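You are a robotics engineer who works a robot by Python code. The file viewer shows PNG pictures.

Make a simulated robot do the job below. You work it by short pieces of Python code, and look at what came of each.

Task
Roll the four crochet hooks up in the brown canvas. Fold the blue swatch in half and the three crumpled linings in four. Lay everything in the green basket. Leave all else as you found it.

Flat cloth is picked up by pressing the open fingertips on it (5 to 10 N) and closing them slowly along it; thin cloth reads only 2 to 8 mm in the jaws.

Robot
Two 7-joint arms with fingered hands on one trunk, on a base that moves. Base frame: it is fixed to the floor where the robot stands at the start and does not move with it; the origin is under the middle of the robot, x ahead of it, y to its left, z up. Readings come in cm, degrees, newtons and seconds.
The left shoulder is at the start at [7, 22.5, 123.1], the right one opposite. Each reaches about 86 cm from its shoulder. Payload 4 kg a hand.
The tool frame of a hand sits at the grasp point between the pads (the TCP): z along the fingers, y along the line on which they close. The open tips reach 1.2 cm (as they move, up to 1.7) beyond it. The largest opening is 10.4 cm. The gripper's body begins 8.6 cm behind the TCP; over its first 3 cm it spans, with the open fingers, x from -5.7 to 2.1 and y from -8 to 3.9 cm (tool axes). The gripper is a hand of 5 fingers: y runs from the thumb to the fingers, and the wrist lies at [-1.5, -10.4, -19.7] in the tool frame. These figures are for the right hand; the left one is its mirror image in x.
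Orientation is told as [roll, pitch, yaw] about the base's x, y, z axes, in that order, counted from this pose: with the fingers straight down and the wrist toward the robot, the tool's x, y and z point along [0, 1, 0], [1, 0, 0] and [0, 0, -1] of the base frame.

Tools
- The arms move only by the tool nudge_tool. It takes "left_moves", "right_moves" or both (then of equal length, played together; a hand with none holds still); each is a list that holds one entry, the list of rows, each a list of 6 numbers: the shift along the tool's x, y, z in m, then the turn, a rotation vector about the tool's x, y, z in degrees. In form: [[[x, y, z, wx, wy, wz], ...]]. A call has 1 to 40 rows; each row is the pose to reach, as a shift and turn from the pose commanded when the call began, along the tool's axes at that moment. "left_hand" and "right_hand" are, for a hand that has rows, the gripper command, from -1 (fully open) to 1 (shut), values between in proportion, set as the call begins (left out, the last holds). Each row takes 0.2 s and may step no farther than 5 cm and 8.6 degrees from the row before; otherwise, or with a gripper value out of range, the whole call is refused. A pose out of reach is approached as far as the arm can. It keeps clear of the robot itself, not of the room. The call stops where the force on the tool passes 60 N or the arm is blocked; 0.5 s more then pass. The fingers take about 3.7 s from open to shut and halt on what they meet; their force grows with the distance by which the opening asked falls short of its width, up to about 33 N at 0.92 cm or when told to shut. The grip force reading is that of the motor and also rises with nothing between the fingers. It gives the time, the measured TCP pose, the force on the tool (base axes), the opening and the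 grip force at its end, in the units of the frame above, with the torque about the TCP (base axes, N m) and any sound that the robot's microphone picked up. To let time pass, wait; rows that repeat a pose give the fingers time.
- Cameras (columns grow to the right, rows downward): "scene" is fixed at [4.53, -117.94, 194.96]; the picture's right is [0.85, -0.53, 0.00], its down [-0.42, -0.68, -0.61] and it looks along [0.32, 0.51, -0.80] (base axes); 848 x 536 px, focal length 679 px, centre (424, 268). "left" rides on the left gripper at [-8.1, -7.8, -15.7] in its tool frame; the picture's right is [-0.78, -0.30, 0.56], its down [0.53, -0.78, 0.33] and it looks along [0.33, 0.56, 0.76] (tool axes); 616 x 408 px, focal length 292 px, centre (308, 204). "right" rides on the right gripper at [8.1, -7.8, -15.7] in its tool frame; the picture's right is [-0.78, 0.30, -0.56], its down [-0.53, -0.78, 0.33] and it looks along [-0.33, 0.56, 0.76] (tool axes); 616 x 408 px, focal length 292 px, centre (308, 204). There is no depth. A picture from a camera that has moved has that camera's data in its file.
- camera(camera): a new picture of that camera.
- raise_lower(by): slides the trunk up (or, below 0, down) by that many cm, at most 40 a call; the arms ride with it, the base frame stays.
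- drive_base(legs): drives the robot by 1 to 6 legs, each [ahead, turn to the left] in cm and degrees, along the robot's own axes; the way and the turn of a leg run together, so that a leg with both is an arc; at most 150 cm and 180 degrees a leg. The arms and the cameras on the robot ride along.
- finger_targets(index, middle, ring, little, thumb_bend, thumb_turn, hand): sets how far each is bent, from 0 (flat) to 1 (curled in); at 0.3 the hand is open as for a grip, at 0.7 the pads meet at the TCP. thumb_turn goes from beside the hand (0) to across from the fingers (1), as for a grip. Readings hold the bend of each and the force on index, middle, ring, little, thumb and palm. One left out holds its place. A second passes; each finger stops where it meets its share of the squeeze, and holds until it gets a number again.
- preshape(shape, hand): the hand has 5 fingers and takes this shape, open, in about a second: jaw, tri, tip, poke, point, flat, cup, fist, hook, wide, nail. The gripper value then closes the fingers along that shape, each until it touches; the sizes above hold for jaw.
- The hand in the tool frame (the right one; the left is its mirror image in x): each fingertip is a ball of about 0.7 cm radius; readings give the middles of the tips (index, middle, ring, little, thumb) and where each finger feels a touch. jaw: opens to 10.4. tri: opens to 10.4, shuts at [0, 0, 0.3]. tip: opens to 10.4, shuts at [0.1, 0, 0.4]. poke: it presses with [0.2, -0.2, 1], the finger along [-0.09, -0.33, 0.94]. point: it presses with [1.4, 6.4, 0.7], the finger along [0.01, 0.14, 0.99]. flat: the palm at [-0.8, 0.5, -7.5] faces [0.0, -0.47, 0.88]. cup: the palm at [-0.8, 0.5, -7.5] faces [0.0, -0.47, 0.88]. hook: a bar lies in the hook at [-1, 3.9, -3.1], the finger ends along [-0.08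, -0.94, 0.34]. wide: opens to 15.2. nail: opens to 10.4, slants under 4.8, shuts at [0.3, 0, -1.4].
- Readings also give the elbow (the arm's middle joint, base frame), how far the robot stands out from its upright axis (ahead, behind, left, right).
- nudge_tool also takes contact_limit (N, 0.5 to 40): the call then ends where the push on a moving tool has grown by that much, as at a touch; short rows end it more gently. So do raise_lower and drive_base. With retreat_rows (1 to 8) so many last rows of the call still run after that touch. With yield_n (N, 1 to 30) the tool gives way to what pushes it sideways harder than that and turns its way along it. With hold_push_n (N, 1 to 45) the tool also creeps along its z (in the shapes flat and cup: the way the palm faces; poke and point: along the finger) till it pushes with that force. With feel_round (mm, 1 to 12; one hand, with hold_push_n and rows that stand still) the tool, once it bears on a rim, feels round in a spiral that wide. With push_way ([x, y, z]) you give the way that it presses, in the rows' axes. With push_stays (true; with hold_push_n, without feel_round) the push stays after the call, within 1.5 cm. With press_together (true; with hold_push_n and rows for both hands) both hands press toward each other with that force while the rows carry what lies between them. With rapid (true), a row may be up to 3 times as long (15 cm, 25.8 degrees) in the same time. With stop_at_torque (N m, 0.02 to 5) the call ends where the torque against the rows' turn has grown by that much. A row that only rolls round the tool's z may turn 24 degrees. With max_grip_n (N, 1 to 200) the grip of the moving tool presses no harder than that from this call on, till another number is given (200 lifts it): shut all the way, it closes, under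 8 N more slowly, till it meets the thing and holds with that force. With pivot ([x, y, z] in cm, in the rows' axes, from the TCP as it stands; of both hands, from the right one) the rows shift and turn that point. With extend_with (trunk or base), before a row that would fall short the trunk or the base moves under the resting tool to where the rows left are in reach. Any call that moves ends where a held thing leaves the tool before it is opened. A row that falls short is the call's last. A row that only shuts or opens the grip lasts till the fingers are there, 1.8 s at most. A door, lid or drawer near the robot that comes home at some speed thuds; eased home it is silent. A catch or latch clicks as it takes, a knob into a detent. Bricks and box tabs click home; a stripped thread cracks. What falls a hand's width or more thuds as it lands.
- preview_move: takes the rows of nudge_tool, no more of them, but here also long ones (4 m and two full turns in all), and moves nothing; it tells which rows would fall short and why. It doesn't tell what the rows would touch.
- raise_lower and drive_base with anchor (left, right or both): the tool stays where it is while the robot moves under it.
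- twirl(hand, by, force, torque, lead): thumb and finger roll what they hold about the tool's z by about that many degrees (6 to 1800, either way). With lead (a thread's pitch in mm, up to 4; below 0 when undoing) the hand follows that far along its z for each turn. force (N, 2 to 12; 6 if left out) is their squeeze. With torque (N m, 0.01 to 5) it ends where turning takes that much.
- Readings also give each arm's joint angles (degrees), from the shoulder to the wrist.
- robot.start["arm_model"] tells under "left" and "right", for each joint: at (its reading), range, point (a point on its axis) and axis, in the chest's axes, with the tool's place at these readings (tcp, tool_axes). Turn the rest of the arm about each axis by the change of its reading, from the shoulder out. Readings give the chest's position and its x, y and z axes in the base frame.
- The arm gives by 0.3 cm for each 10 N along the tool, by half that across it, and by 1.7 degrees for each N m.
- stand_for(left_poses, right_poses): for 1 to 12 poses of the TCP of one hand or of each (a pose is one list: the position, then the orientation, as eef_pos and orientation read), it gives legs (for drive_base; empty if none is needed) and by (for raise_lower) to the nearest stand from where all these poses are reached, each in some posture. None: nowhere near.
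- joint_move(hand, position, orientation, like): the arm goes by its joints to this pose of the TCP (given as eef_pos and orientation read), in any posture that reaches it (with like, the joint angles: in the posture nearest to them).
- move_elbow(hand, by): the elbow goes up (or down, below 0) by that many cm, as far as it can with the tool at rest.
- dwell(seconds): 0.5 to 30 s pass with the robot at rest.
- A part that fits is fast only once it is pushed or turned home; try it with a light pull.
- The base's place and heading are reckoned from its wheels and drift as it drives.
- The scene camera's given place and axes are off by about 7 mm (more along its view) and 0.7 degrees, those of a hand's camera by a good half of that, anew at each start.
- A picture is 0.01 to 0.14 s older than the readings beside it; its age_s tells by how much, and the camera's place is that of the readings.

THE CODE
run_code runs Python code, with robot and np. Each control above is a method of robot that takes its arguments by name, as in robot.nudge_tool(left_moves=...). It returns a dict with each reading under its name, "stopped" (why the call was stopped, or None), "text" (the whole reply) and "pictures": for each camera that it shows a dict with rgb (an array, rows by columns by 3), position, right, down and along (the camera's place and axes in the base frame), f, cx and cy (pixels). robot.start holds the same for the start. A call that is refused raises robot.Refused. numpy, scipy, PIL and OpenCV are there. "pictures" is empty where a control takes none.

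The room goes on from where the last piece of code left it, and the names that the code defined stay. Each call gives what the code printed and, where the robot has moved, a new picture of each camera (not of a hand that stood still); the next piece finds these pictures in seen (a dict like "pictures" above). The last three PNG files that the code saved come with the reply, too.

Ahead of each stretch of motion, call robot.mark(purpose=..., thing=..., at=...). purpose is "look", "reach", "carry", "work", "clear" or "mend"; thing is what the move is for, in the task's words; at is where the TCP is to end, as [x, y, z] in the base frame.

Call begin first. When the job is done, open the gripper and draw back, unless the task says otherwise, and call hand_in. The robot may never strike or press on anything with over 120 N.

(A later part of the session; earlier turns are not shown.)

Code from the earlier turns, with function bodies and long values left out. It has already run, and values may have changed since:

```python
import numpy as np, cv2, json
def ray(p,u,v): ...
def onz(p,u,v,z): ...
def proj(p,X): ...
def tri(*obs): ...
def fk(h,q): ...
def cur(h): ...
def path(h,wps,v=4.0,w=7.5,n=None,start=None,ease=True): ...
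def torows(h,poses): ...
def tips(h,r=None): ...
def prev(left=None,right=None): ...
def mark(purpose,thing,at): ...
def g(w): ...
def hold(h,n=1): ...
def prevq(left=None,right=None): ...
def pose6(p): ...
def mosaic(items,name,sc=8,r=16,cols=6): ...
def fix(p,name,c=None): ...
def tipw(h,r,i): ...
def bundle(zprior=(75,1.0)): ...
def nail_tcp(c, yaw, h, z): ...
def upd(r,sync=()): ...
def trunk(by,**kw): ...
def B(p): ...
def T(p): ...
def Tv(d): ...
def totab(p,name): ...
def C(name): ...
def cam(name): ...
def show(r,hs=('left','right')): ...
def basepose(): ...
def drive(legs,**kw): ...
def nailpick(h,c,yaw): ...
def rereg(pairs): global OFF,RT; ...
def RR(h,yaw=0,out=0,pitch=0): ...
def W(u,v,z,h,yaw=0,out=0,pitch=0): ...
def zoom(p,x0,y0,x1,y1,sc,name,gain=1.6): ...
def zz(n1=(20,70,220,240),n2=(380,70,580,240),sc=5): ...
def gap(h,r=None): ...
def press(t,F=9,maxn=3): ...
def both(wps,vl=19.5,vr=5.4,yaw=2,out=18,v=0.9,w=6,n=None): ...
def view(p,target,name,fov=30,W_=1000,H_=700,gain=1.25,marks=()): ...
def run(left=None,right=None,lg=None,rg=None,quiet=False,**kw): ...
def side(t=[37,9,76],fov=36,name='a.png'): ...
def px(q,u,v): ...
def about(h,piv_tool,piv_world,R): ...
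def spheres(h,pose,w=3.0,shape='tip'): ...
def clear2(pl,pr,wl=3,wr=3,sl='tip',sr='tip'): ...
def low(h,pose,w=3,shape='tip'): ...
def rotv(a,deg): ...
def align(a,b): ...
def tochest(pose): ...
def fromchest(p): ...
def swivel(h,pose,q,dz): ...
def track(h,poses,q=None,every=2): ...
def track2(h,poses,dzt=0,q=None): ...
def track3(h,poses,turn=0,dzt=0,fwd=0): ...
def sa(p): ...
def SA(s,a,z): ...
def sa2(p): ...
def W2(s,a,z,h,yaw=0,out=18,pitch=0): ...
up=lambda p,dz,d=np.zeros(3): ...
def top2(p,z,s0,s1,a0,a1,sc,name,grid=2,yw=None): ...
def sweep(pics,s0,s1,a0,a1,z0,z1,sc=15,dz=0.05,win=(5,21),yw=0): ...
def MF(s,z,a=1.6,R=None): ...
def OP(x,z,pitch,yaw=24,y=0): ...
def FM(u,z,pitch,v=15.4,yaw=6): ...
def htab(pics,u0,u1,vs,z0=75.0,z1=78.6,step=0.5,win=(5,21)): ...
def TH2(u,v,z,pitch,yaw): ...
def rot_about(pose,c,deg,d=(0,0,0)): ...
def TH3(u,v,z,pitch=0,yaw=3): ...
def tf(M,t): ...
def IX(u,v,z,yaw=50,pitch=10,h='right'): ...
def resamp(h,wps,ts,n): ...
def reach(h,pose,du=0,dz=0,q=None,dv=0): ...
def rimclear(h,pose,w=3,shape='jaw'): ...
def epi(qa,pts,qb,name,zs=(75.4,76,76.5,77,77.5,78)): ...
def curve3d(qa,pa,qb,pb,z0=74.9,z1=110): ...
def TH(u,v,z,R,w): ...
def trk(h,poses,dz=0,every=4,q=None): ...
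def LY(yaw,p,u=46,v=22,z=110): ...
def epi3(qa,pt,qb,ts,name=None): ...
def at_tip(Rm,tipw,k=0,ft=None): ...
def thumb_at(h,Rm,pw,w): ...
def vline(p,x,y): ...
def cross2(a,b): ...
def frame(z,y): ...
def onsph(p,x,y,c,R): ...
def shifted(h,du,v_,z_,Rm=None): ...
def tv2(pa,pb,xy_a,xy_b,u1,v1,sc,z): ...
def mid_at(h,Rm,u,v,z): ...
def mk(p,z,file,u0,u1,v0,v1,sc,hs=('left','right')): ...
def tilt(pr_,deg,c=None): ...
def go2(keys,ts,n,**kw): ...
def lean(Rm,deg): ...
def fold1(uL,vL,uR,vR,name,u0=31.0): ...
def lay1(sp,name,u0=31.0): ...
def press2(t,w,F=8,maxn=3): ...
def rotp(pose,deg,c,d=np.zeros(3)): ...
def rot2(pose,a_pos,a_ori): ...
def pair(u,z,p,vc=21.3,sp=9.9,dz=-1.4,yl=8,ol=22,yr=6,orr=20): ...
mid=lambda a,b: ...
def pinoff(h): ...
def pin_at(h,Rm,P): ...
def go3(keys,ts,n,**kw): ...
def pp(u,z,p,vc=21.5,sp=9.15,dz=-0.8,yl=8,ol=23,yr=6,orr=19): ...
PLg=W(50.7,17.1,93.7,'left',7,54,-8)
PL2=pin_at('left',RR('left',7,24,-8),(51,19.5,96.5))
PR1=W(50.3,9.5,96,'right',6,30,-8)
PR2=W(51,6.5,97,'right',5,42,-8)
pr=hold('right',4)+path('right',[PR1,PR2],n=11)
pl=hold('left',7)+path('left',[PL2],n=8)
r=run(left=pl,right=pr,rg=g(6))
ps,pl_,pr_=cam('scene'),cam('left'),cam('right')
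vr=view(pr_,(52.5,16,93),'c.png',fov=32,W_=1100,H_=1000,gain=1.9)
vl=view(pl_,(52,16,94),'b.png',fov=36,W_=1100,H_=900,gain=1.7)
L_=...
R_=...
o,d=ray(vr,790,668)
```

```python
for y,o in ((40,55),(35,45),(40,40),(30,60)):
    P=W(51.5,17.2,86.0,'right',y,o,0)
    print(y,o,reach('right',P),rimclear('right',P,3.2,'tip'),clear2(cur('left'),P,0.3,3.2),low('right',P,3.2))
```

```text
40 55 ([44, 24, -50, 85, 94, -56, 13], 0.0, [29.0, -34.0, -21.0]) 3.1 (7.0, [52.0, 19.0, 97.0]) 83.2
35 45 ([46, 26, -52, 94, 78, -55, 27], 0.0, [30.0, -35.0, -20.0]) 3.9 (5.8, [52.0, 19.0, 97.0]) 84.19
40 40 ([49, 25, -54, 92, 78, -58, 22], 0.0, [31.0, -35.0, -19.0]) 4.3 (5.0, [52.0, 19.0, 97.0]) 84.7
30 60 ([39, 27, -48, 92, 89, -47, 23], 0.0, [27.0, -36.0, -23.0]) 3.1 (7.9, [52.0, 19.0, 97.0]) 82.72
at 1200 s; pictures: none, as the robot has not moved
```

```python
PRg=W(51.5,17.2,86.0,'right',36,50,0)
pre=(PRg[0]-PRg[1][:,2]*3.5,PRg[1])
pr=path('right',[W(52.5,10,91,'right',24,47,-3),pre,PRg],n=14)
print(min(rimclear('right',p,5,'tip') for p in pr))
mark('mend','purple lining: take its free corner to open it out',PRg[0])
r=run(right=pr,rg=g(3.6))
ps,pl_,pr_=cam('scene'),cam('left'),cam('right')
vr=view(pr_,(52,17,87),'c.png',fov=45,W_=1000,H_=800,gain=1.7)
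vl=view(pl_,(52,17,87),'b.png',fov=36,W_=1000,H_=800,gain=1.7)
vs=view(ps,(52,17,87),'a.png',fov=8,W_=1000,H_=800,gain=1.5)
```

```text
3.5
t 1203.2 stopped: None chest z 112.96
  right uvz [51.52 17.26 85.93] rpy [50.2  0.2 36. ] F [ 1.4 -3.6 -3.9] w 3.3 gf 0.0 ff [0.1, 0.0, 0.0, 0.1, 0.1, 0.1]
    idx [53.41 19.07 85.64] thb [49.32 15.97 85.78] mid [53.6 13.6 88.2] q [42, 24, -47, 91, 82, -57, 22] elb [ 31. -23.  91.]
  | stops so far: 1
at 1203 s; pictures: scene, right, c.png, b.png, a.png
```

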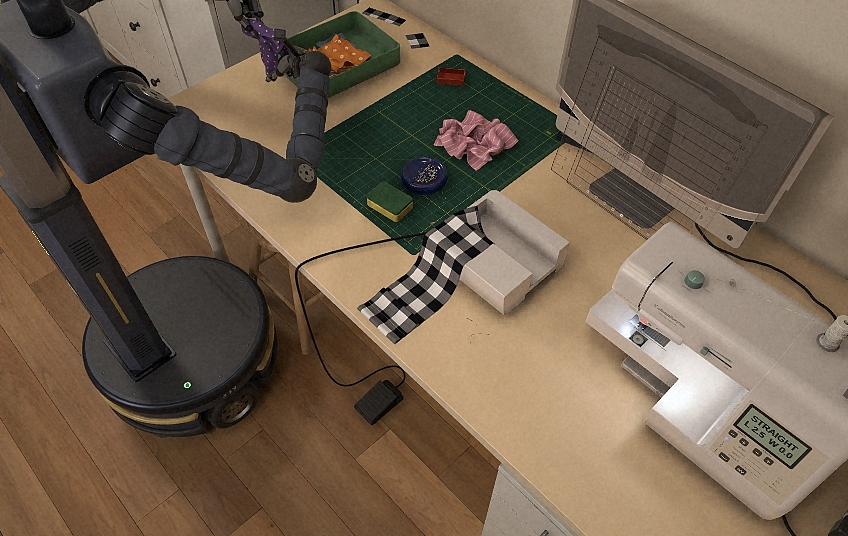

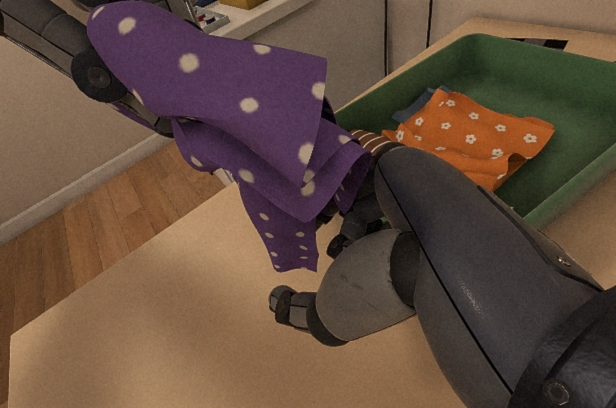

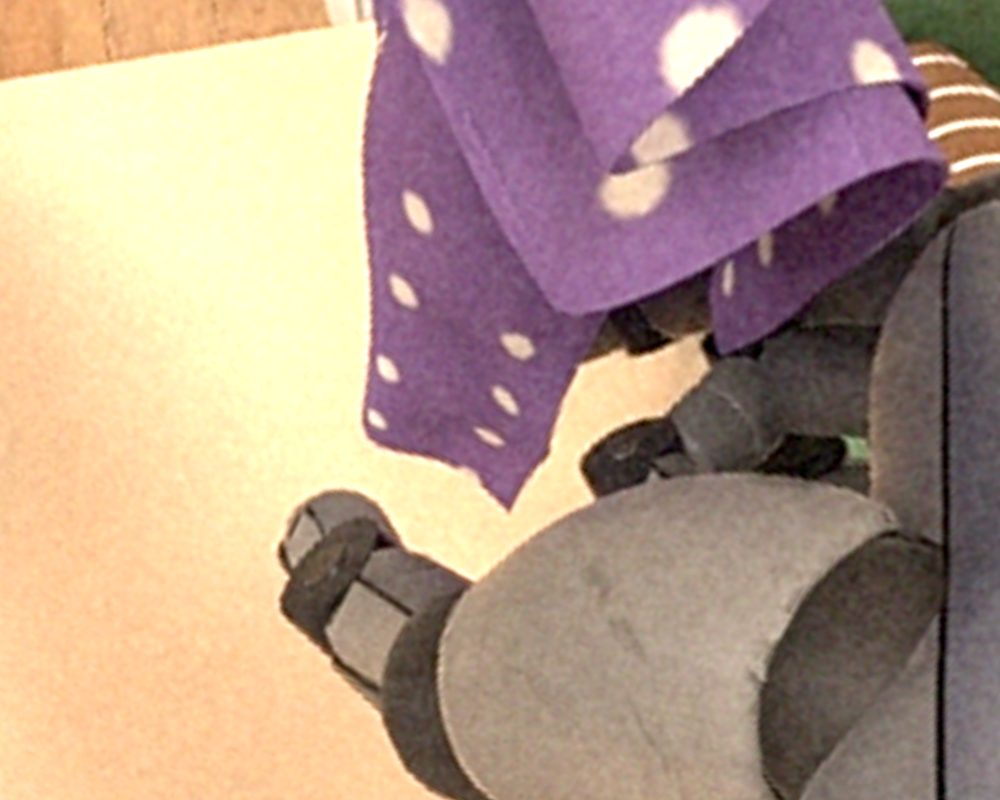

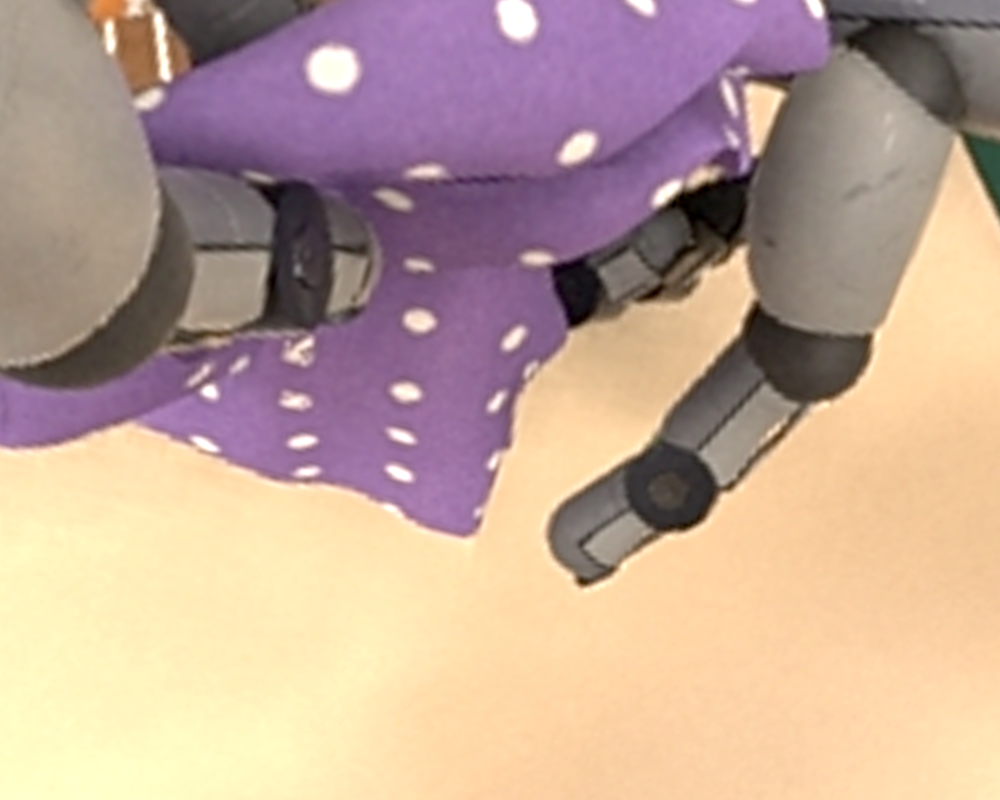

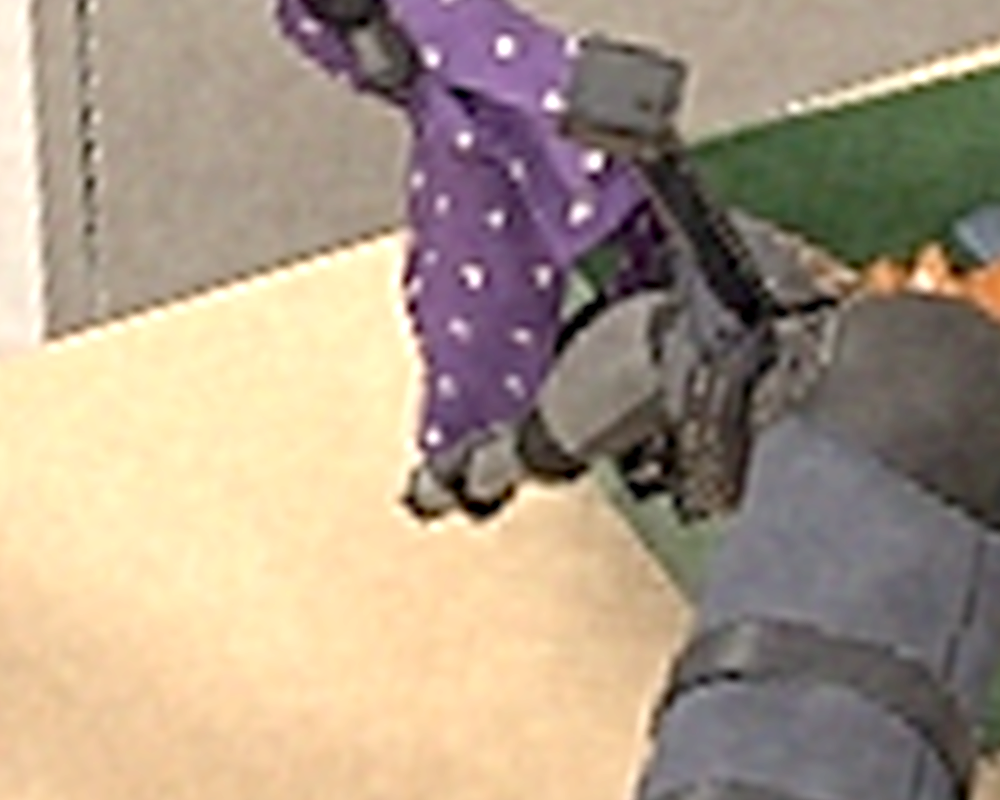

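```python
r=run(right=hold('right',9),rg=1,max_grip_n=16)
print(r['right_fingertips'])
wr=[W(50,12.6,88.5,'right',26,38,-2),W(47.5,10.3,94.5,'right',14,24,-4),W(46,11,99,'right',10,16,-5)]
wl=[W(49.5,20.5,95.5,'left',7,26,-7),W(47.5,20.5,95,'left',7,30,-6),W(46,20.5,95,'left',7,34,-5)]
ts=[0,0.33,0.7,1];pl=resamp('left',[cur('left')]+wl,ts,13);pr=resamp('right',[cur('right')]+wr,ts,13)
print(min(clear2(a,b,0.3,0.3)[0] for a,b in zip(pl,pr)),max(np.linalg.norm(a[0]-b[0]) for a,b in zip(pl,pr)))
mark('mend','purple lining: hang it open from one corner',wr[-1][0])
r=run(left=pl,right=pr)
ps,pl_,pr_=cam('scene'),cam('left'),cam('right')
vr=view(pr_,(46,15,93),'c.png',fov=60,W_=1000,H_=800,gain=1.5)
vl=view(pl_,(46,15,93),'b.png',fov=60,W_=1000,H_=800,gain=1.5)
```

```text
t 1206.9 stopped: None chest z 112.96
  right uvz [51.54 17.24 85.95] rpy [50.2  0.1 36. ] F [ 1.4 -3.7 -3.8] w 0.0 gf 15.8 ff [0.1, 0.1, 0.0, 0.0, 0.0, 0.0]
    idx [51.64 17.86 85.79] thb [50.74 16.98 85.61] mid [54.5 13.  89. ] q [42, 24, -47, 91, 82, -57, 22] elb [ 31. -23.  91.]
  | stops so far: 1
[[0.16, 0.45, 0.44], [-0.95, -0.14, -5.92], [-2.56, -0.5, -6.58], [-3.75, -0.52, -7.0], [-0.1, -0.8, 0.42]]
5.4 11.017927494887887
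t 1210.0 stopped: None chest z 112.85
  left uvz [45.95 20.53 94.97] rpy [-32.9  -5.4  -6.8] F [0.3 1.  0.9] w 0.0 gf 13.7 ff [0.1, 0.1, 0.0, 0.0, 0.0, 0.0]
    idx [46.65 20.06 94.63] thb [45.04 20.42 94.62] mid [45.8 24.5 99.3] q [50, 57, -52, 134, 52, -60, 73] elb [ 22.  60. 101.]
  right uvz [45.96 11.06 98.91] rpy [14.8 -4.9 10.3] F [-0.1  0.5 -2.2] w 0.0 gf 15.9 ff [0.1, 0.1, 0.0, 0.0, 0.0, 0.0]
    idx [46.38 11.41 98.57] thb [45.21 10.93 98.41] mid [ 45.8   8.6 104.4] q [62, 25, -53, 130, 43, -101, 74] elb [ 36. -23. 100.]
  | stops so far: 1
at 1210 s; pictures: scene, right, left, c.png, b.png
```

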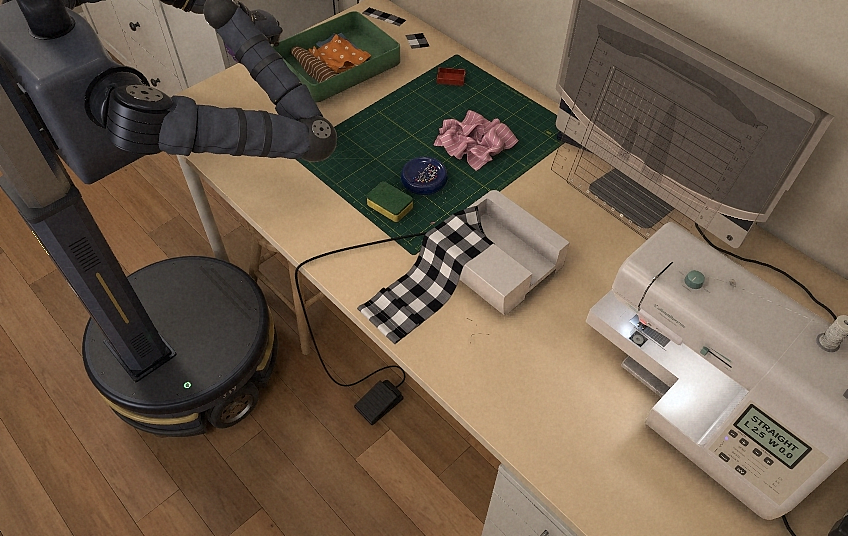

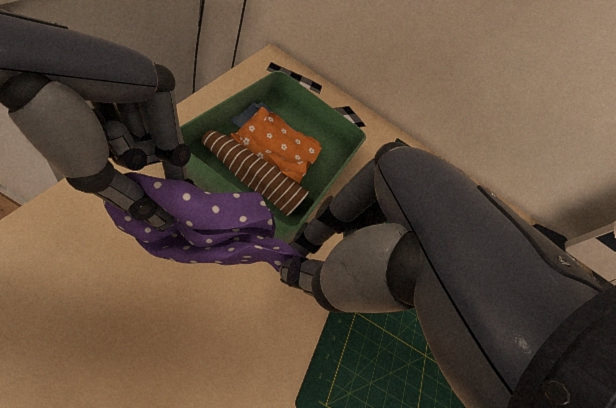

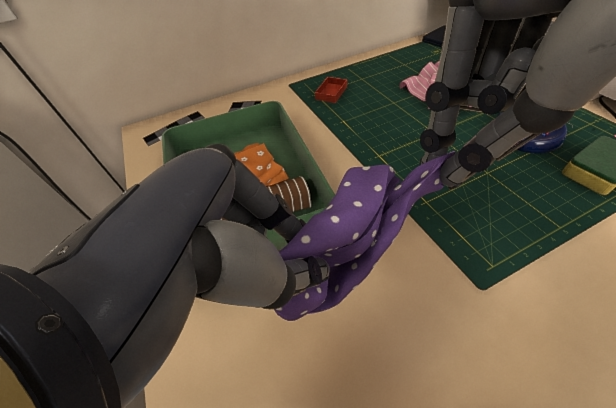

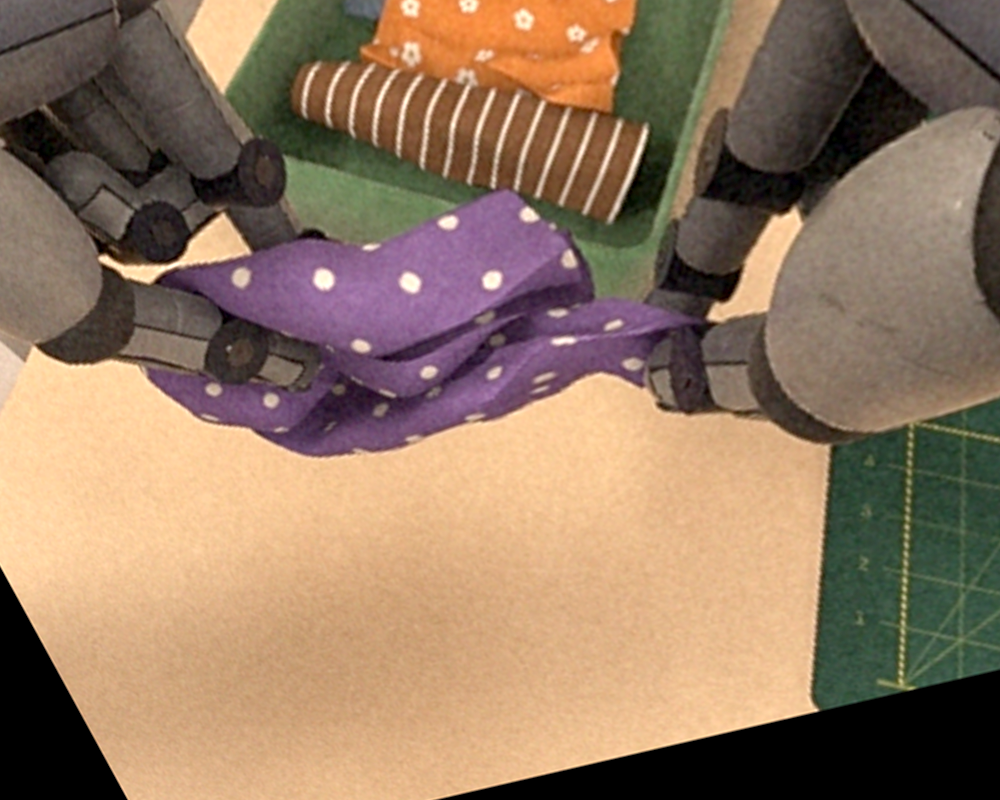

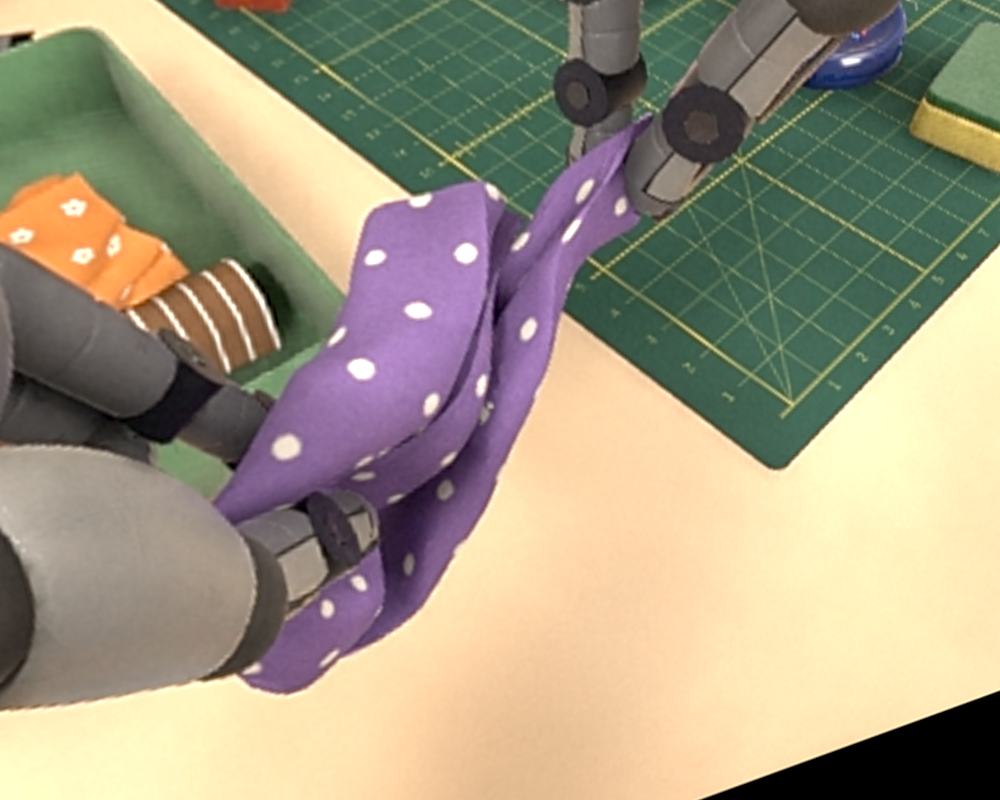

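```python
PL=W(45,29,84,'left',10,45,0)
pl=hold('left',4)+path('left',[W(45.5,25.5,96,'left',8,37,-4),W(45,28.5,90,'left',9,42,-2),PL],n=11)
pr=hold('right',7)+path('right',[W(47,12,100,'right',10,18,-8)],n=8)
trk('left',pl,every=7);print(low('left',PL,4))
r=run(left=pl,right=pr,lg=g(4.5),quiet=True)
r=trunk(10);show(r,('left','right'))
ps,pl_,pr_=cam('scene'),cam('left'),cam('right')
vs=view(ps,(47,13,92),'a.png',fov=15,W_=800,H_=900,gain=1.5)
vr=view(pr_,(47,13,92),'c.png',fov=50,W_=900,H_=900,gain=1.5)
vl=view(pl_,(47,13,90),'b.png',fov=60,W_=900,H_=900,gain=1.5)
```

```text
0 [ 50  57 -52 134  54 -59  73] err 0.0 elb(chest) [ 23.  49. -11.] wr [36. 22. -3.]
7 [ 47  71 -48 131  71 -46  60] err 0.0 elb(chest) [17. 53. -7.] wr [36. 29. -3.]
14 [ 33  72 -55 118  88 -26  33] err 0.0 elb(chest) [14. 53. -9.] wr [ 38.  34. -16.]
82.19
t 1216.2 stopped: None chest z 122.89
  left uvz [45.16 29.07 93.89] rpy [-44.5  -0.4  -9.8] F [0.6 1.3 1.2] w 4.64 gf 0.1 ff [0.0, 0.0, 0.0, 0.0, 0.0, 0.0]
    idx [48.06 28.33 93.63] thb [42.17 29.37 93.61] mid [45.4 33.1 96.6] q [34, 72, -58, 118, 87, -25, 33] elb [ 14.  64. 114.]
  right uvz [ 47.07  12.07 109.88] rpy [16.4 -7.6 10.2] F [ 0.2  0.3 -1.1] w 0.0 gf 15.9 ff [0.0, 0.1, 0.2, 0.0, 0.0, 0.1]
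    idx [ 47.4   12.45 109.62] thb [ 46.34  11.96 109.35] mid [ 46.7   9.4 115.2] q [63, 25, -54, 129, 40, -98, 74] elb [ 37. -23. 110.]
  | stops so far: 1
at 1217 s; pictures: scene, right, left, a.png, c.png, b.png
```

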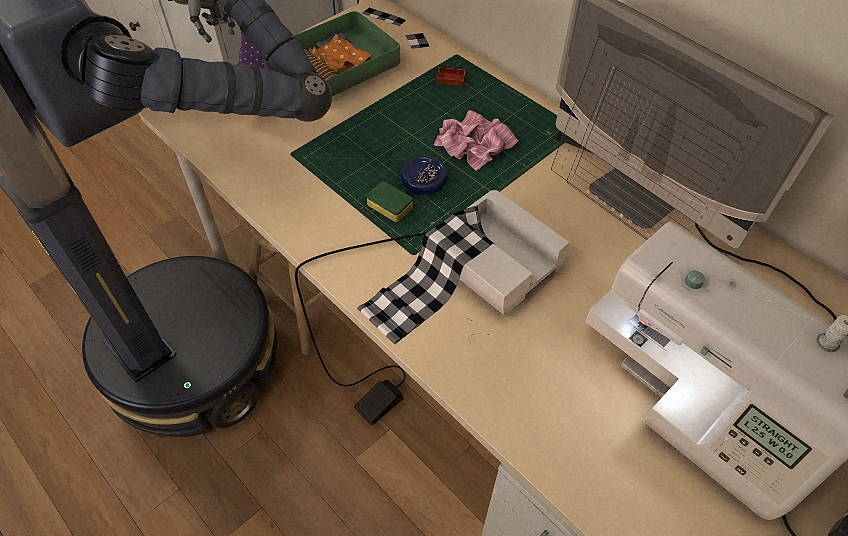

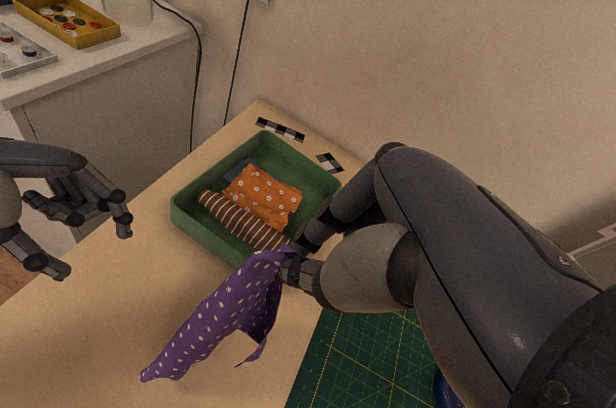

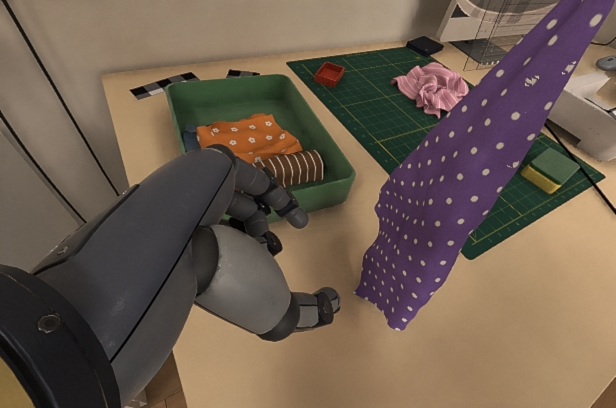

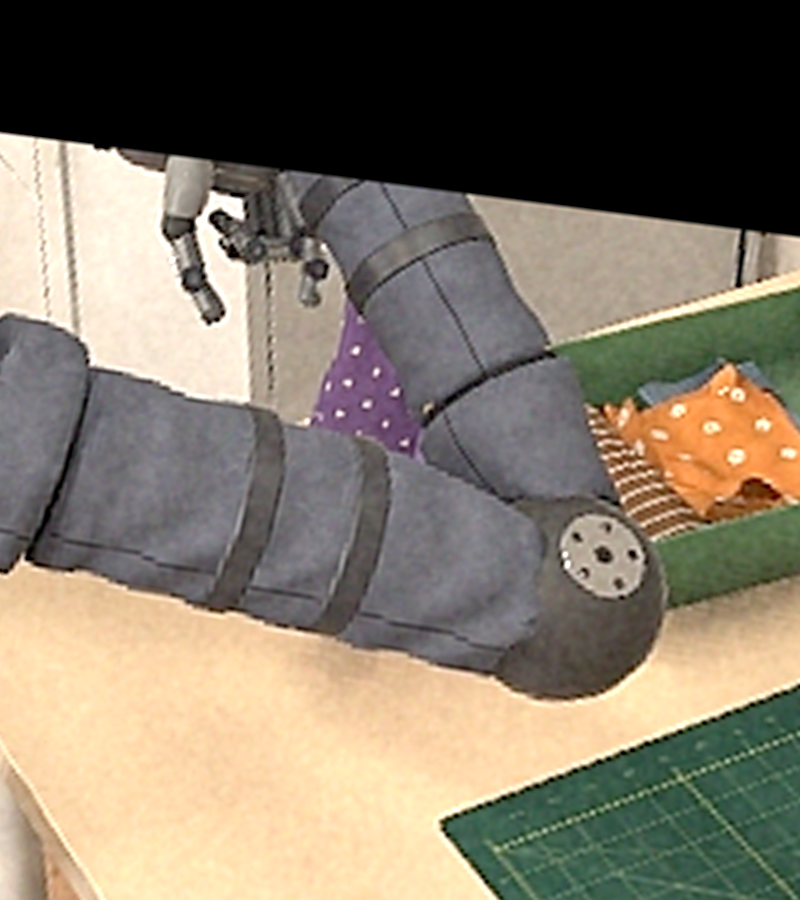

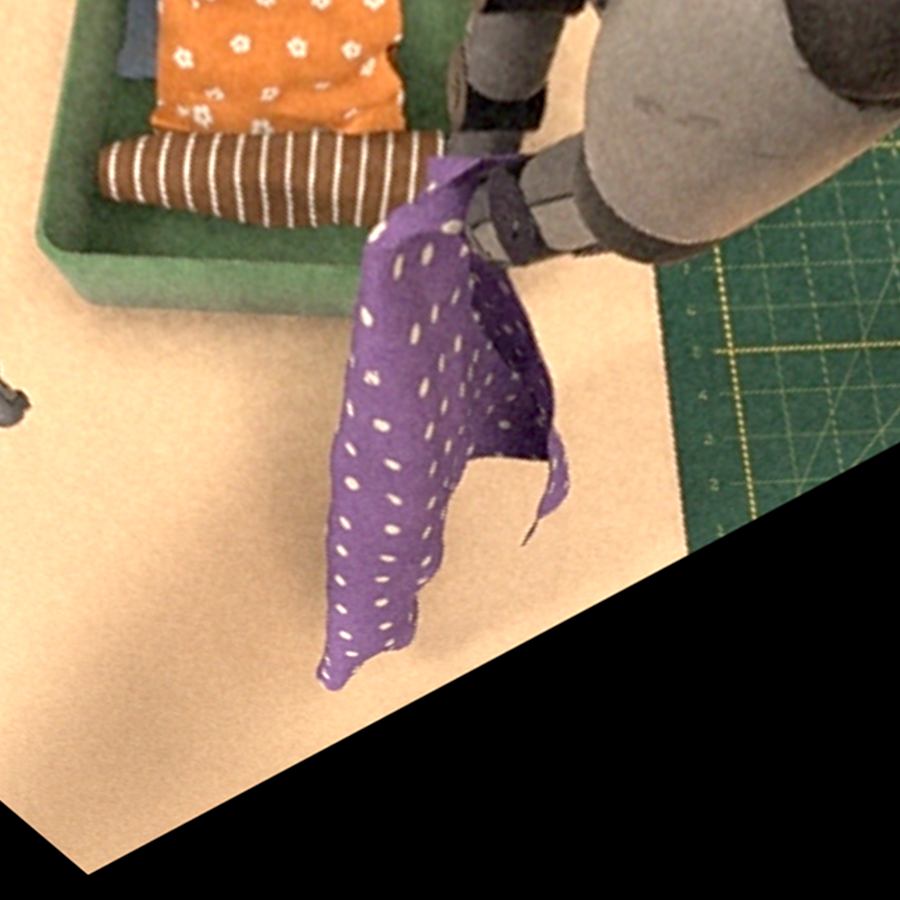

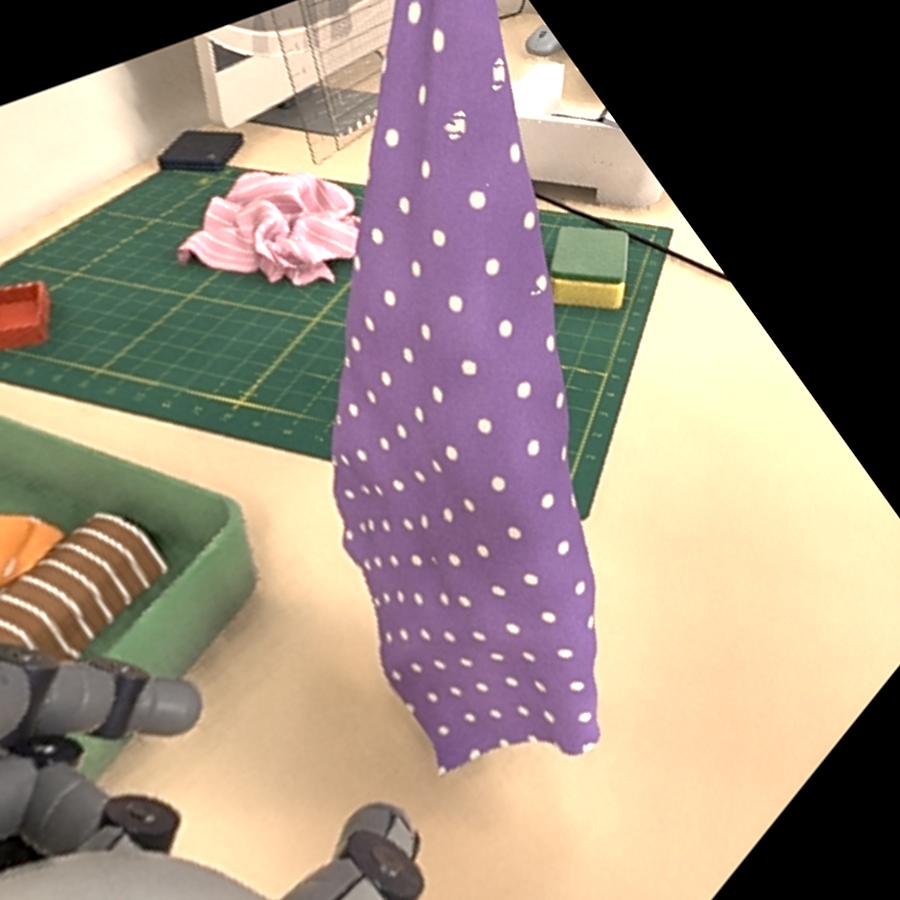

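```python
Ap=tips('right')[[0,4]].mean(0)
def ondist(p,x,y,C,D):
    o,d=ray(p,x,y);b=(o-C)@d;c=(o-C)@(o-C)-D*D;t=-b+np.sqrt(b*b-c);return (o+t*d).round(1)
print('lobe',tri((vl,597,742),(vr,332,688)))
for xy in [(523,545),(403,648),(417,585),(441,556),(567,490)]:print(xy,ondist(vr,*xy,Ap,25.3))
print(onz(vl,441,772,75.3),np.linalg.norm(onz(vl,441,772,75.3)-Ap))
print(pr_['position'],pl_['position'])
vr=view(pr_,(46,12,86),'c.png',fov=26,W_=1000,H_=1000,gain=1.8)
```

```text
lobe (array([38.89, 18.31, 81.63]), [0.24, 0.24])
(523, 545) [44.9  9.9 84.4]
(403, 648) [40.6 15.  85.1]
(417, 585) [43.2 14.4 84.5]
(441, 556) [44.5 13.4 84.3]
(567, 490) [47.3  7.9 84.6]
[45.20107448 18.72754867 75.3       ] 34.83915274026964
[ 37.38425119  13.12738869 125.41429249] [ 38.18409433  35.42153102 110.41885359]
at 1217 s; pictures: c.png
```

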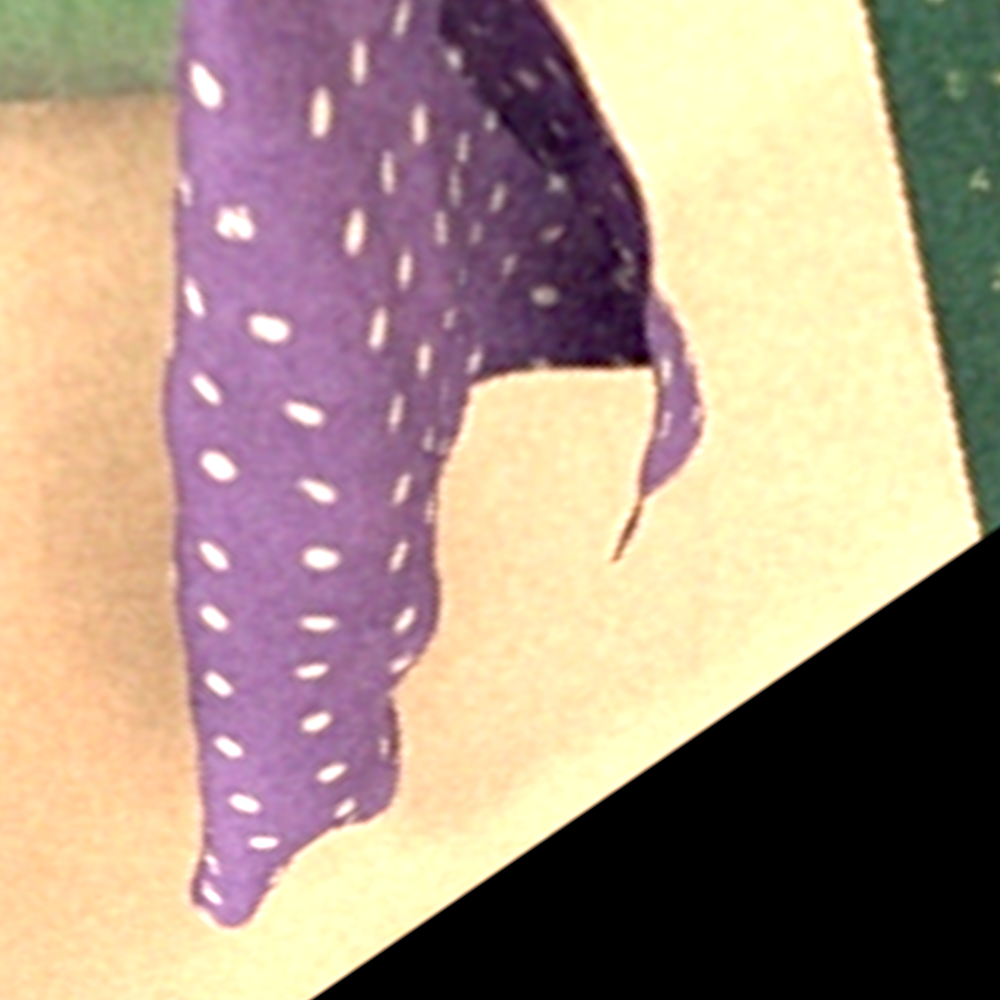

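```python
for y in (-20,-30,-40):
    print('R',y,reach('right',W(50,16,111.5,'right',y,22,-12)))
for y,o in ((-40,60),(-50,60),(-50,70),(-60,60)):
    P=W(42,19,89.5,'left',y,o,0);G=W(47.3,14.5,87.2,'left',y,o,0)
    print('L',y,o,reach('left',P),reach('left',G),clear2(P,W(50,16,111.5,'right',-30,22,-12),4,0.3),clear2(G,W(50,16,111.5,'right',-30,22,-12),4,0.3))
```

```text
R -20 ([73, 14, -69, 123, 26, -112, 109], 0.0, [38.0, -28.0, -9.0])
R -30 ([89, 13, -83, 120, 39, -111, 133], 0.0, [40.0, -28.0, -0.0])
R -40 ([98, 9, -91, 117, 49, -112, 149], 0.0, [40.0, -26.0, 5.0])
L -40 60 ([-22, 19, -29, 131, -28, -44, 106], 0.0, [-3.0, 32.0, -30.0]) ([-12, 10, -33, 119, -30, -44, 105], 0.0, [2.0, 27.0, -32.0]) (13.5, [29.0, 21.0, 105.0]) (11.4, [34.0, 17.0, 103.0])
L -50 60 ([-24, 11, -32, 130, -44, -49, 113], 0.0, [-5.0, 28.0, -31.0]) ([-14, 3, -34, 117, -46, -48, 114], 0.0, [0.0, 23.0, -32.0]) (12.9, [29.0, 19.0, 105.0]) (11.6, [34.0, 15.0, 103.0])
L -50 70 ([-35, -5, -19, 126, -38, -21, 102], 0.0, [-10.0, 19.0, -28.0]) ([-25, -13, -19, 113, -45, -20, 104], 0.0, [-5.0, 14.0, -30.0]) (15.9, [27.0, 21.0, 103.0]) (14.4, [32.0, 16.0, 101.0])
L -60 60 ([-25, 4, -35, 127, -58, -55, 121], 0.0, [-5.0, 24.0, -31.0]) ([-15, -3, -36, 114, -60, -54, 123], 0.0, [0.0, 19.0, -32.0]) (12.3, [29.0, 17.0, 105.0]) (11.8, [34.0, 12.0, 103.0])
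at 1217 s; pictures: none, as the robot has not moved
```

```python
PRn=W(52,17,111,'right',10,18,-10);print(reach('right',PRn))
for y,p in ((90,-40),(90,-50),(100,-50),(90,-60)):
    P=W(45,15,91,'left',y,0,p);G=W(51,14.2,86.7,'left',y,0,p)
    print('L',y,p,reach('left',P),reach('left',G),clear2(P,PRn,4,0.3),clear2(G,PRn,4,0.3))
wl=[W(41,27,94,'left',35,25,-15),W(40,20,93,'left',70,8,-38),W(45,15,91,'left',92,0,-50)]
pl=path('left',wl,n=20);trk('left',pl,every=4)
```

```text
([67, 17, -57, 116, 36, -94, 71], 0.0, [37.0, -30.0, -12.0])
L 90 -40 ([48, 44, -78, 128, 25, -49, -15], 0.0, [26.0, 44.0, -16.0]) ([50, 39, -80, 112, 29, -39, -21], 0.0, [28.0, 42.0, -17.0]) (10.2, [41.0, 18.0, 102.0]) (9.4, [42.0, 22.0, 100.0])
L 90 -50 ([43, 45, -79, 130, 7, -47, -12], 0.0, [24.0, 44.0, -18.0]) ([45, 39, -80, 114, 10, -37, -14], 0.0, [26.0, 42.0, -19.0]) (12.1, [40.0, 16.0, 101.0]) (11.9, [45.0, 17.0, 97.0])
L 100 -50 ([48, 44, -82, 129, 18, -49, -23], 0.0, [26.0, 44.0, -17.0]) ([50, 39, -83, 114, 21, -39, -28], 0.0, [28.0, 42.0, -17.0]) (11.6, [39.0, 17.0, 102.0]) (10.7, [40.0, 22.0, 99.0])
L 90 -60 ([36, 45, -80, 130, -11, -44, -9], 0.0, [22.0, 44.0, -20.0]) ([38, 39, -79, 114, -10, -34, -9], 0.0, [24.0, 42.0, -21.0]) (13.7, [44.0, 15.0, 97.0]) (13.8, [43.0, 17.0, 96.0])
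0 [ 34  73 -58 119  87 -25  32] err 0.0 elb(chest) [14. 53. -9.] wr [ 37.  34. -16.]
4 [ 36  74 -59 127  72 -29  25] err 0.0 elb(chest) [14. 54. -8.] wr [ 35.  31. -14.]
8 [ 36  70 -60 134  51 -35  20] err 0.0 elb(chest) [ 15.  53. -10.] wr [ 32.  27. -13.]
12 [ 35  61 -64 139  29 -43  10] err 0.0 elb(chest) [ 18.  51. -14.] wr [ 29.  22. -14.]
16 [ 38  50 -73 136  14 -49  -7] err 0.0 elb(chest) [ 21.  47. -18.] wr [ 29.  16. -16.]
19 [ 41  44 -77 130  11 -48 -17] err 0.0 elb(chest) [ 24.  44. -18.] wr [ 31.  14. -18.]
at 1217 s; pictures: none, as the robot has not moved
```

```python
wl=[W(41,27,94,'left',35,25,-15),W(40.5,20,93,'left',70,8,-36),W(44,14.5,91.5,'left',92,0,-48)]
pl=path('left',wl,n=21);pr=path('right',[PRn],n=12)
mark('mend','purple lining: second corner',wl[-1][0])
r=run(left=pl,right=pr,lg=g(4))
ps,pl_,pr_=cam('scene'),cam('left'),cam('right')
vr=view(pr_,(50,15,86),'c.png',fov=28,W_=900,H_=900,gain=1.7)
vl=view(pl_,(50,15,88),'b.png',fov=55,W_=900,H_=900,gain=1.7)
vs=view(ps,(50,15,86),'a.png',fov=12,W_=800,H_=800,gain=1.5)
print(pl_['position'],pr_['position'])
```

```text
t 1221.8 stopped: None chest z 122.89
  left uvz [44.15 14.56 91.43] rpy [ 48.6   1.6 -91.4] F [ 0.1  1.1 -0.6] w 3.72 gf 0.1 ff [0.0, 0.0, 0.1, 0.1, 0.1, 0.0]
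    idx [44.47 11.92 91.12] thb [44.51 17.34 91.32] mid [41.3 14.9 95.3] q [41, 44, -76, 131, 12, -50, -17] elb [ 24.  55. 104.]
  right uvz [ 52.    17.08 110.93] rpy [16.2 -9.8 10.3] F [-0.6 -0.4 -1.8] w 0.0 gf 16.2 ff [0.0, 0.0, 0.0, 0.0, 0.0, 0.0]
    idx [ 52.34  17.47 110.68] thb [ 51.29  16.98 110.37] mid [ 51.4  14.4 116.2] q [67, 17, -57, 116, 36, -94, 71] elb [ 39. -19. 111.]
  | stops so far: 1
[27.58529424 22.59077631 95.86901265] [ 41.79257043  18.07396332 126.03307802]
at 1222 s; pictures: scene, right, left, c.png, b.png, a.png
```

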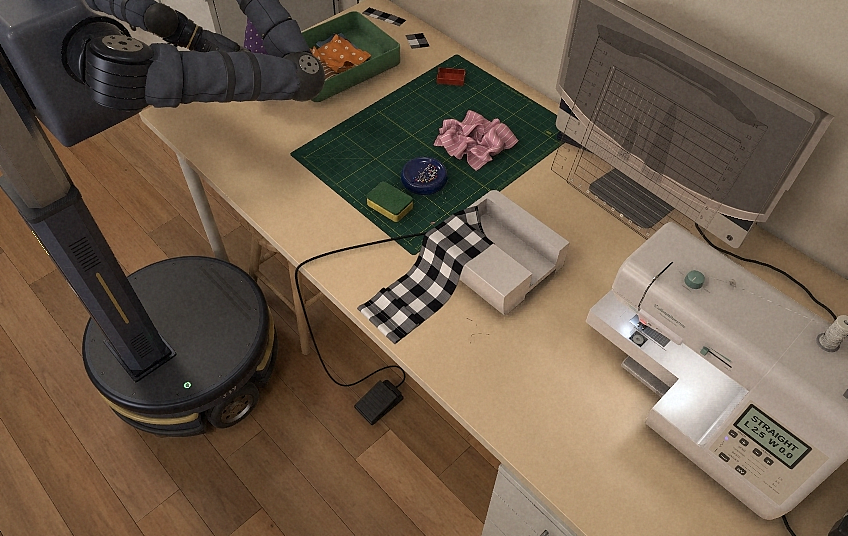

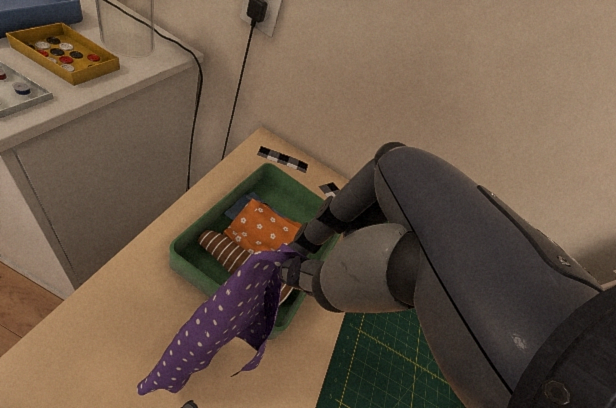

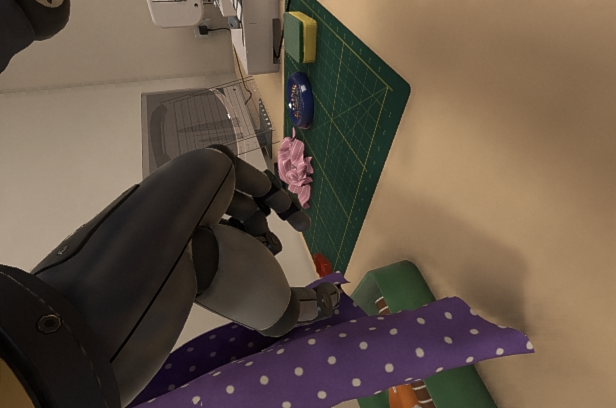

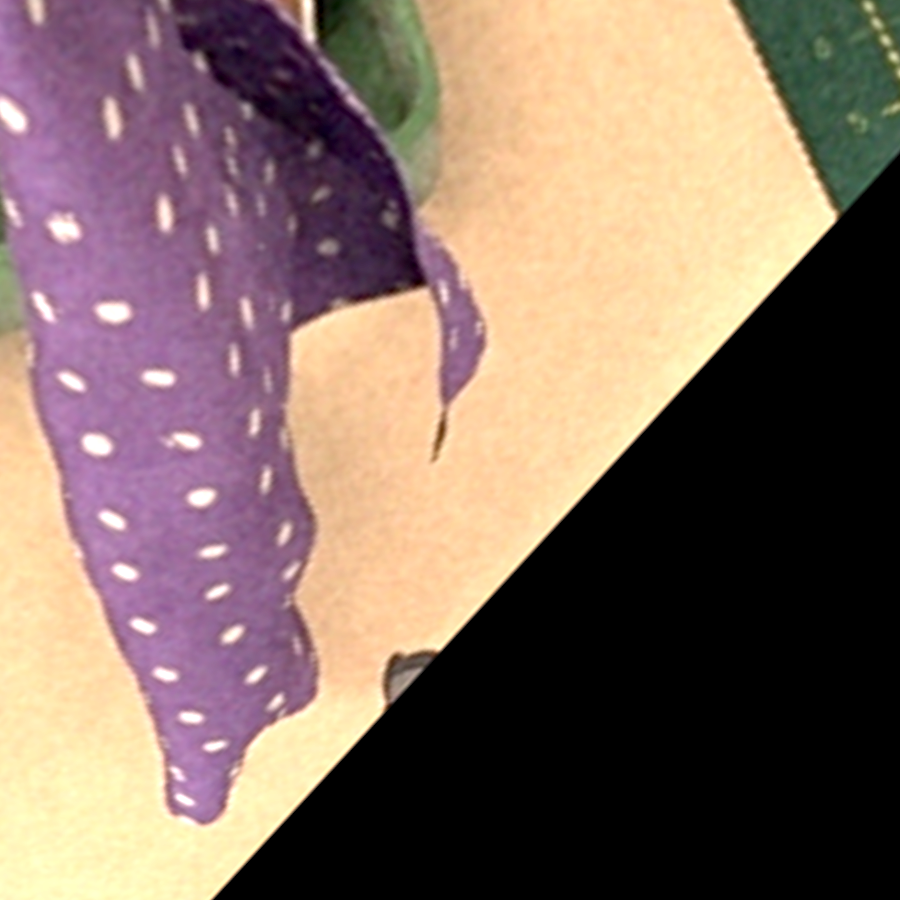

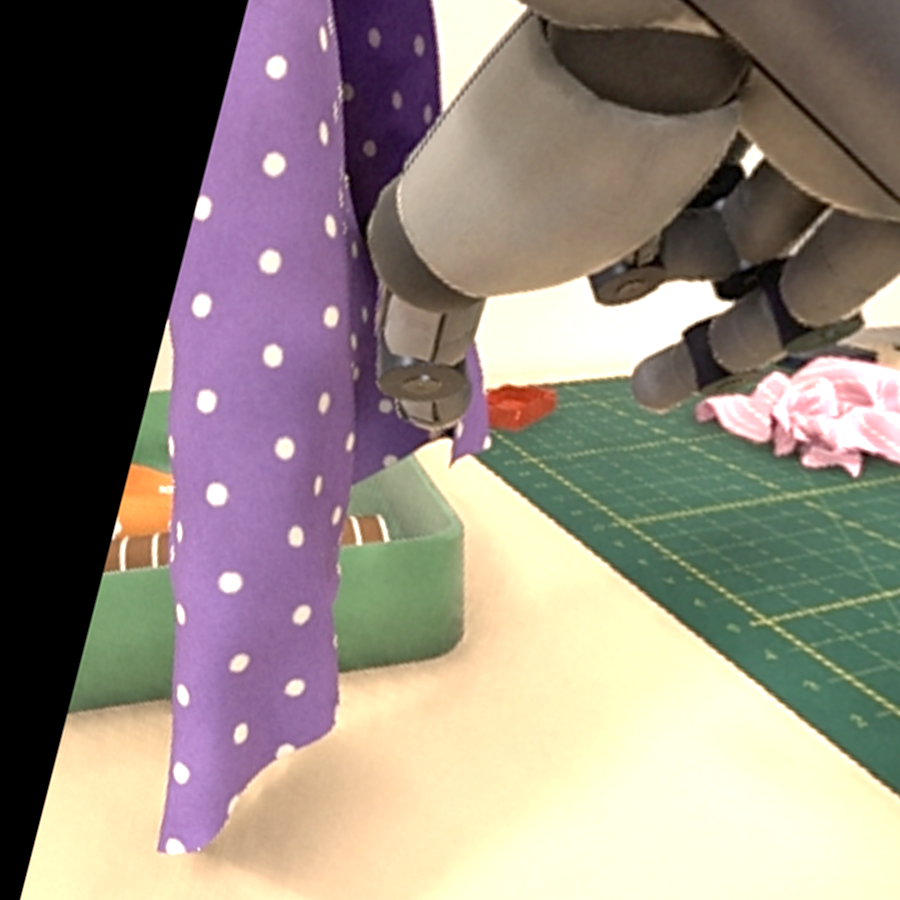

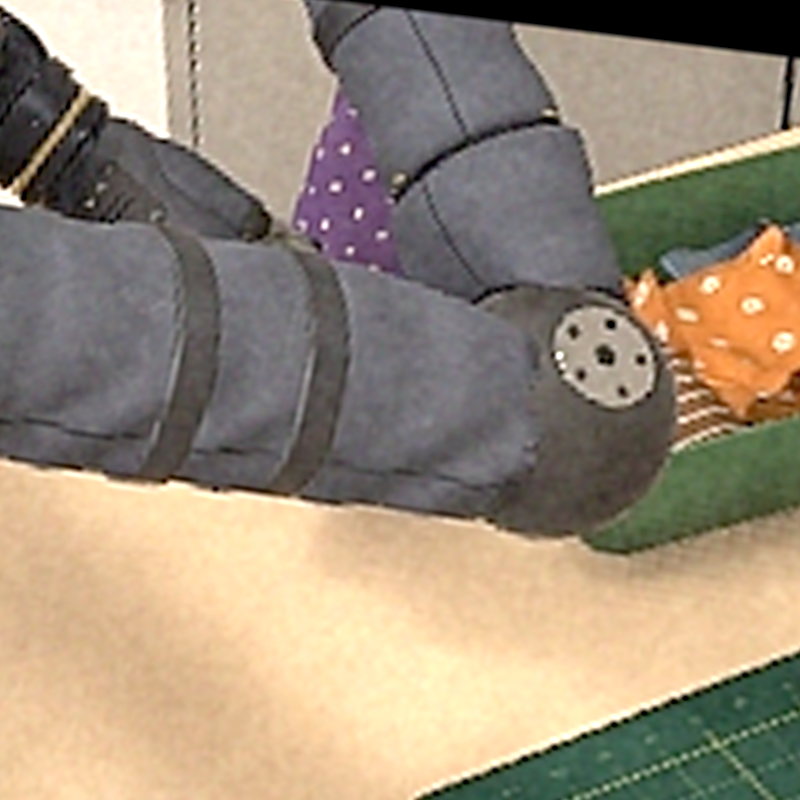

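```python
Cc=tri((vl,450,467),(vr,434,463));Ap=tips('right')[[0,4]].mean(0);print(Cc,np.linalg.norm(Cc[0]-Ap))
print(tri((vl,489,447),(vr,486,330)),tri((vl,460,428),(vr,447,402)),tri((vl,335,722),(vr,316,690)),tri((vl,185,852),(vr,198,822)))
```

```text
(array([49.44, 15.38, 87.71]), [0.18, 0.18]) 23.01308883108665
(array([51.95, 13.22, 87.29]), [0.18, 0.18]) (array([50.44, 14.72, 88.51]), [0.17, 0.17]) (array([46.29, 19.59, 82.36]), [0.23, 0.23]) (array([44.45, 23.44, 81.03]), [0.2, 0.2])
at 1222 s; pictures: none, as the robot has not moved
```

```python
PLg=W(50.9,14.2,88.8,'left',106,0,-48)
pl=path('left',[W(47.5,14.6,90,'left',100,0,-48),PLg],n=8)
mark('mend','purple lining: second corner',PLg[0])
r=run(left=pl,lg=g(3.1))
ps,pl_,pr_=cam('scene'),cam('left'),cam('right')
vr=view(pr_,(50,15,88),'c.png',fov=24,W_=900,H_=900,gain=1.7)
vl=view(pl_,(50,15,88),'b.png',fov=45,W_=900,H_=900,gain=1.7)
```

```text
t 1223.8 stopped: None chest z 122.85
  left uvz [50.96 14.17 88.82] rpy [  47.4   12.2 -100.6] F [0.8 0.6 1.3] w 2.88 gf 0.0 ff [0.0, 0.1, 0.1, 0.0, 0.0, 0.0]
    idx [50.86 12.08 88.08] thb [51.56 16.33 89.17] mid [47.9 14.3 92.6] q [56, 39, -85, 115, 32, -44, -35] elb [ 29.  53. 108.]
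  | stops so far: 1
at 1224 s; pictures: scene, left, c.png, b.png
```

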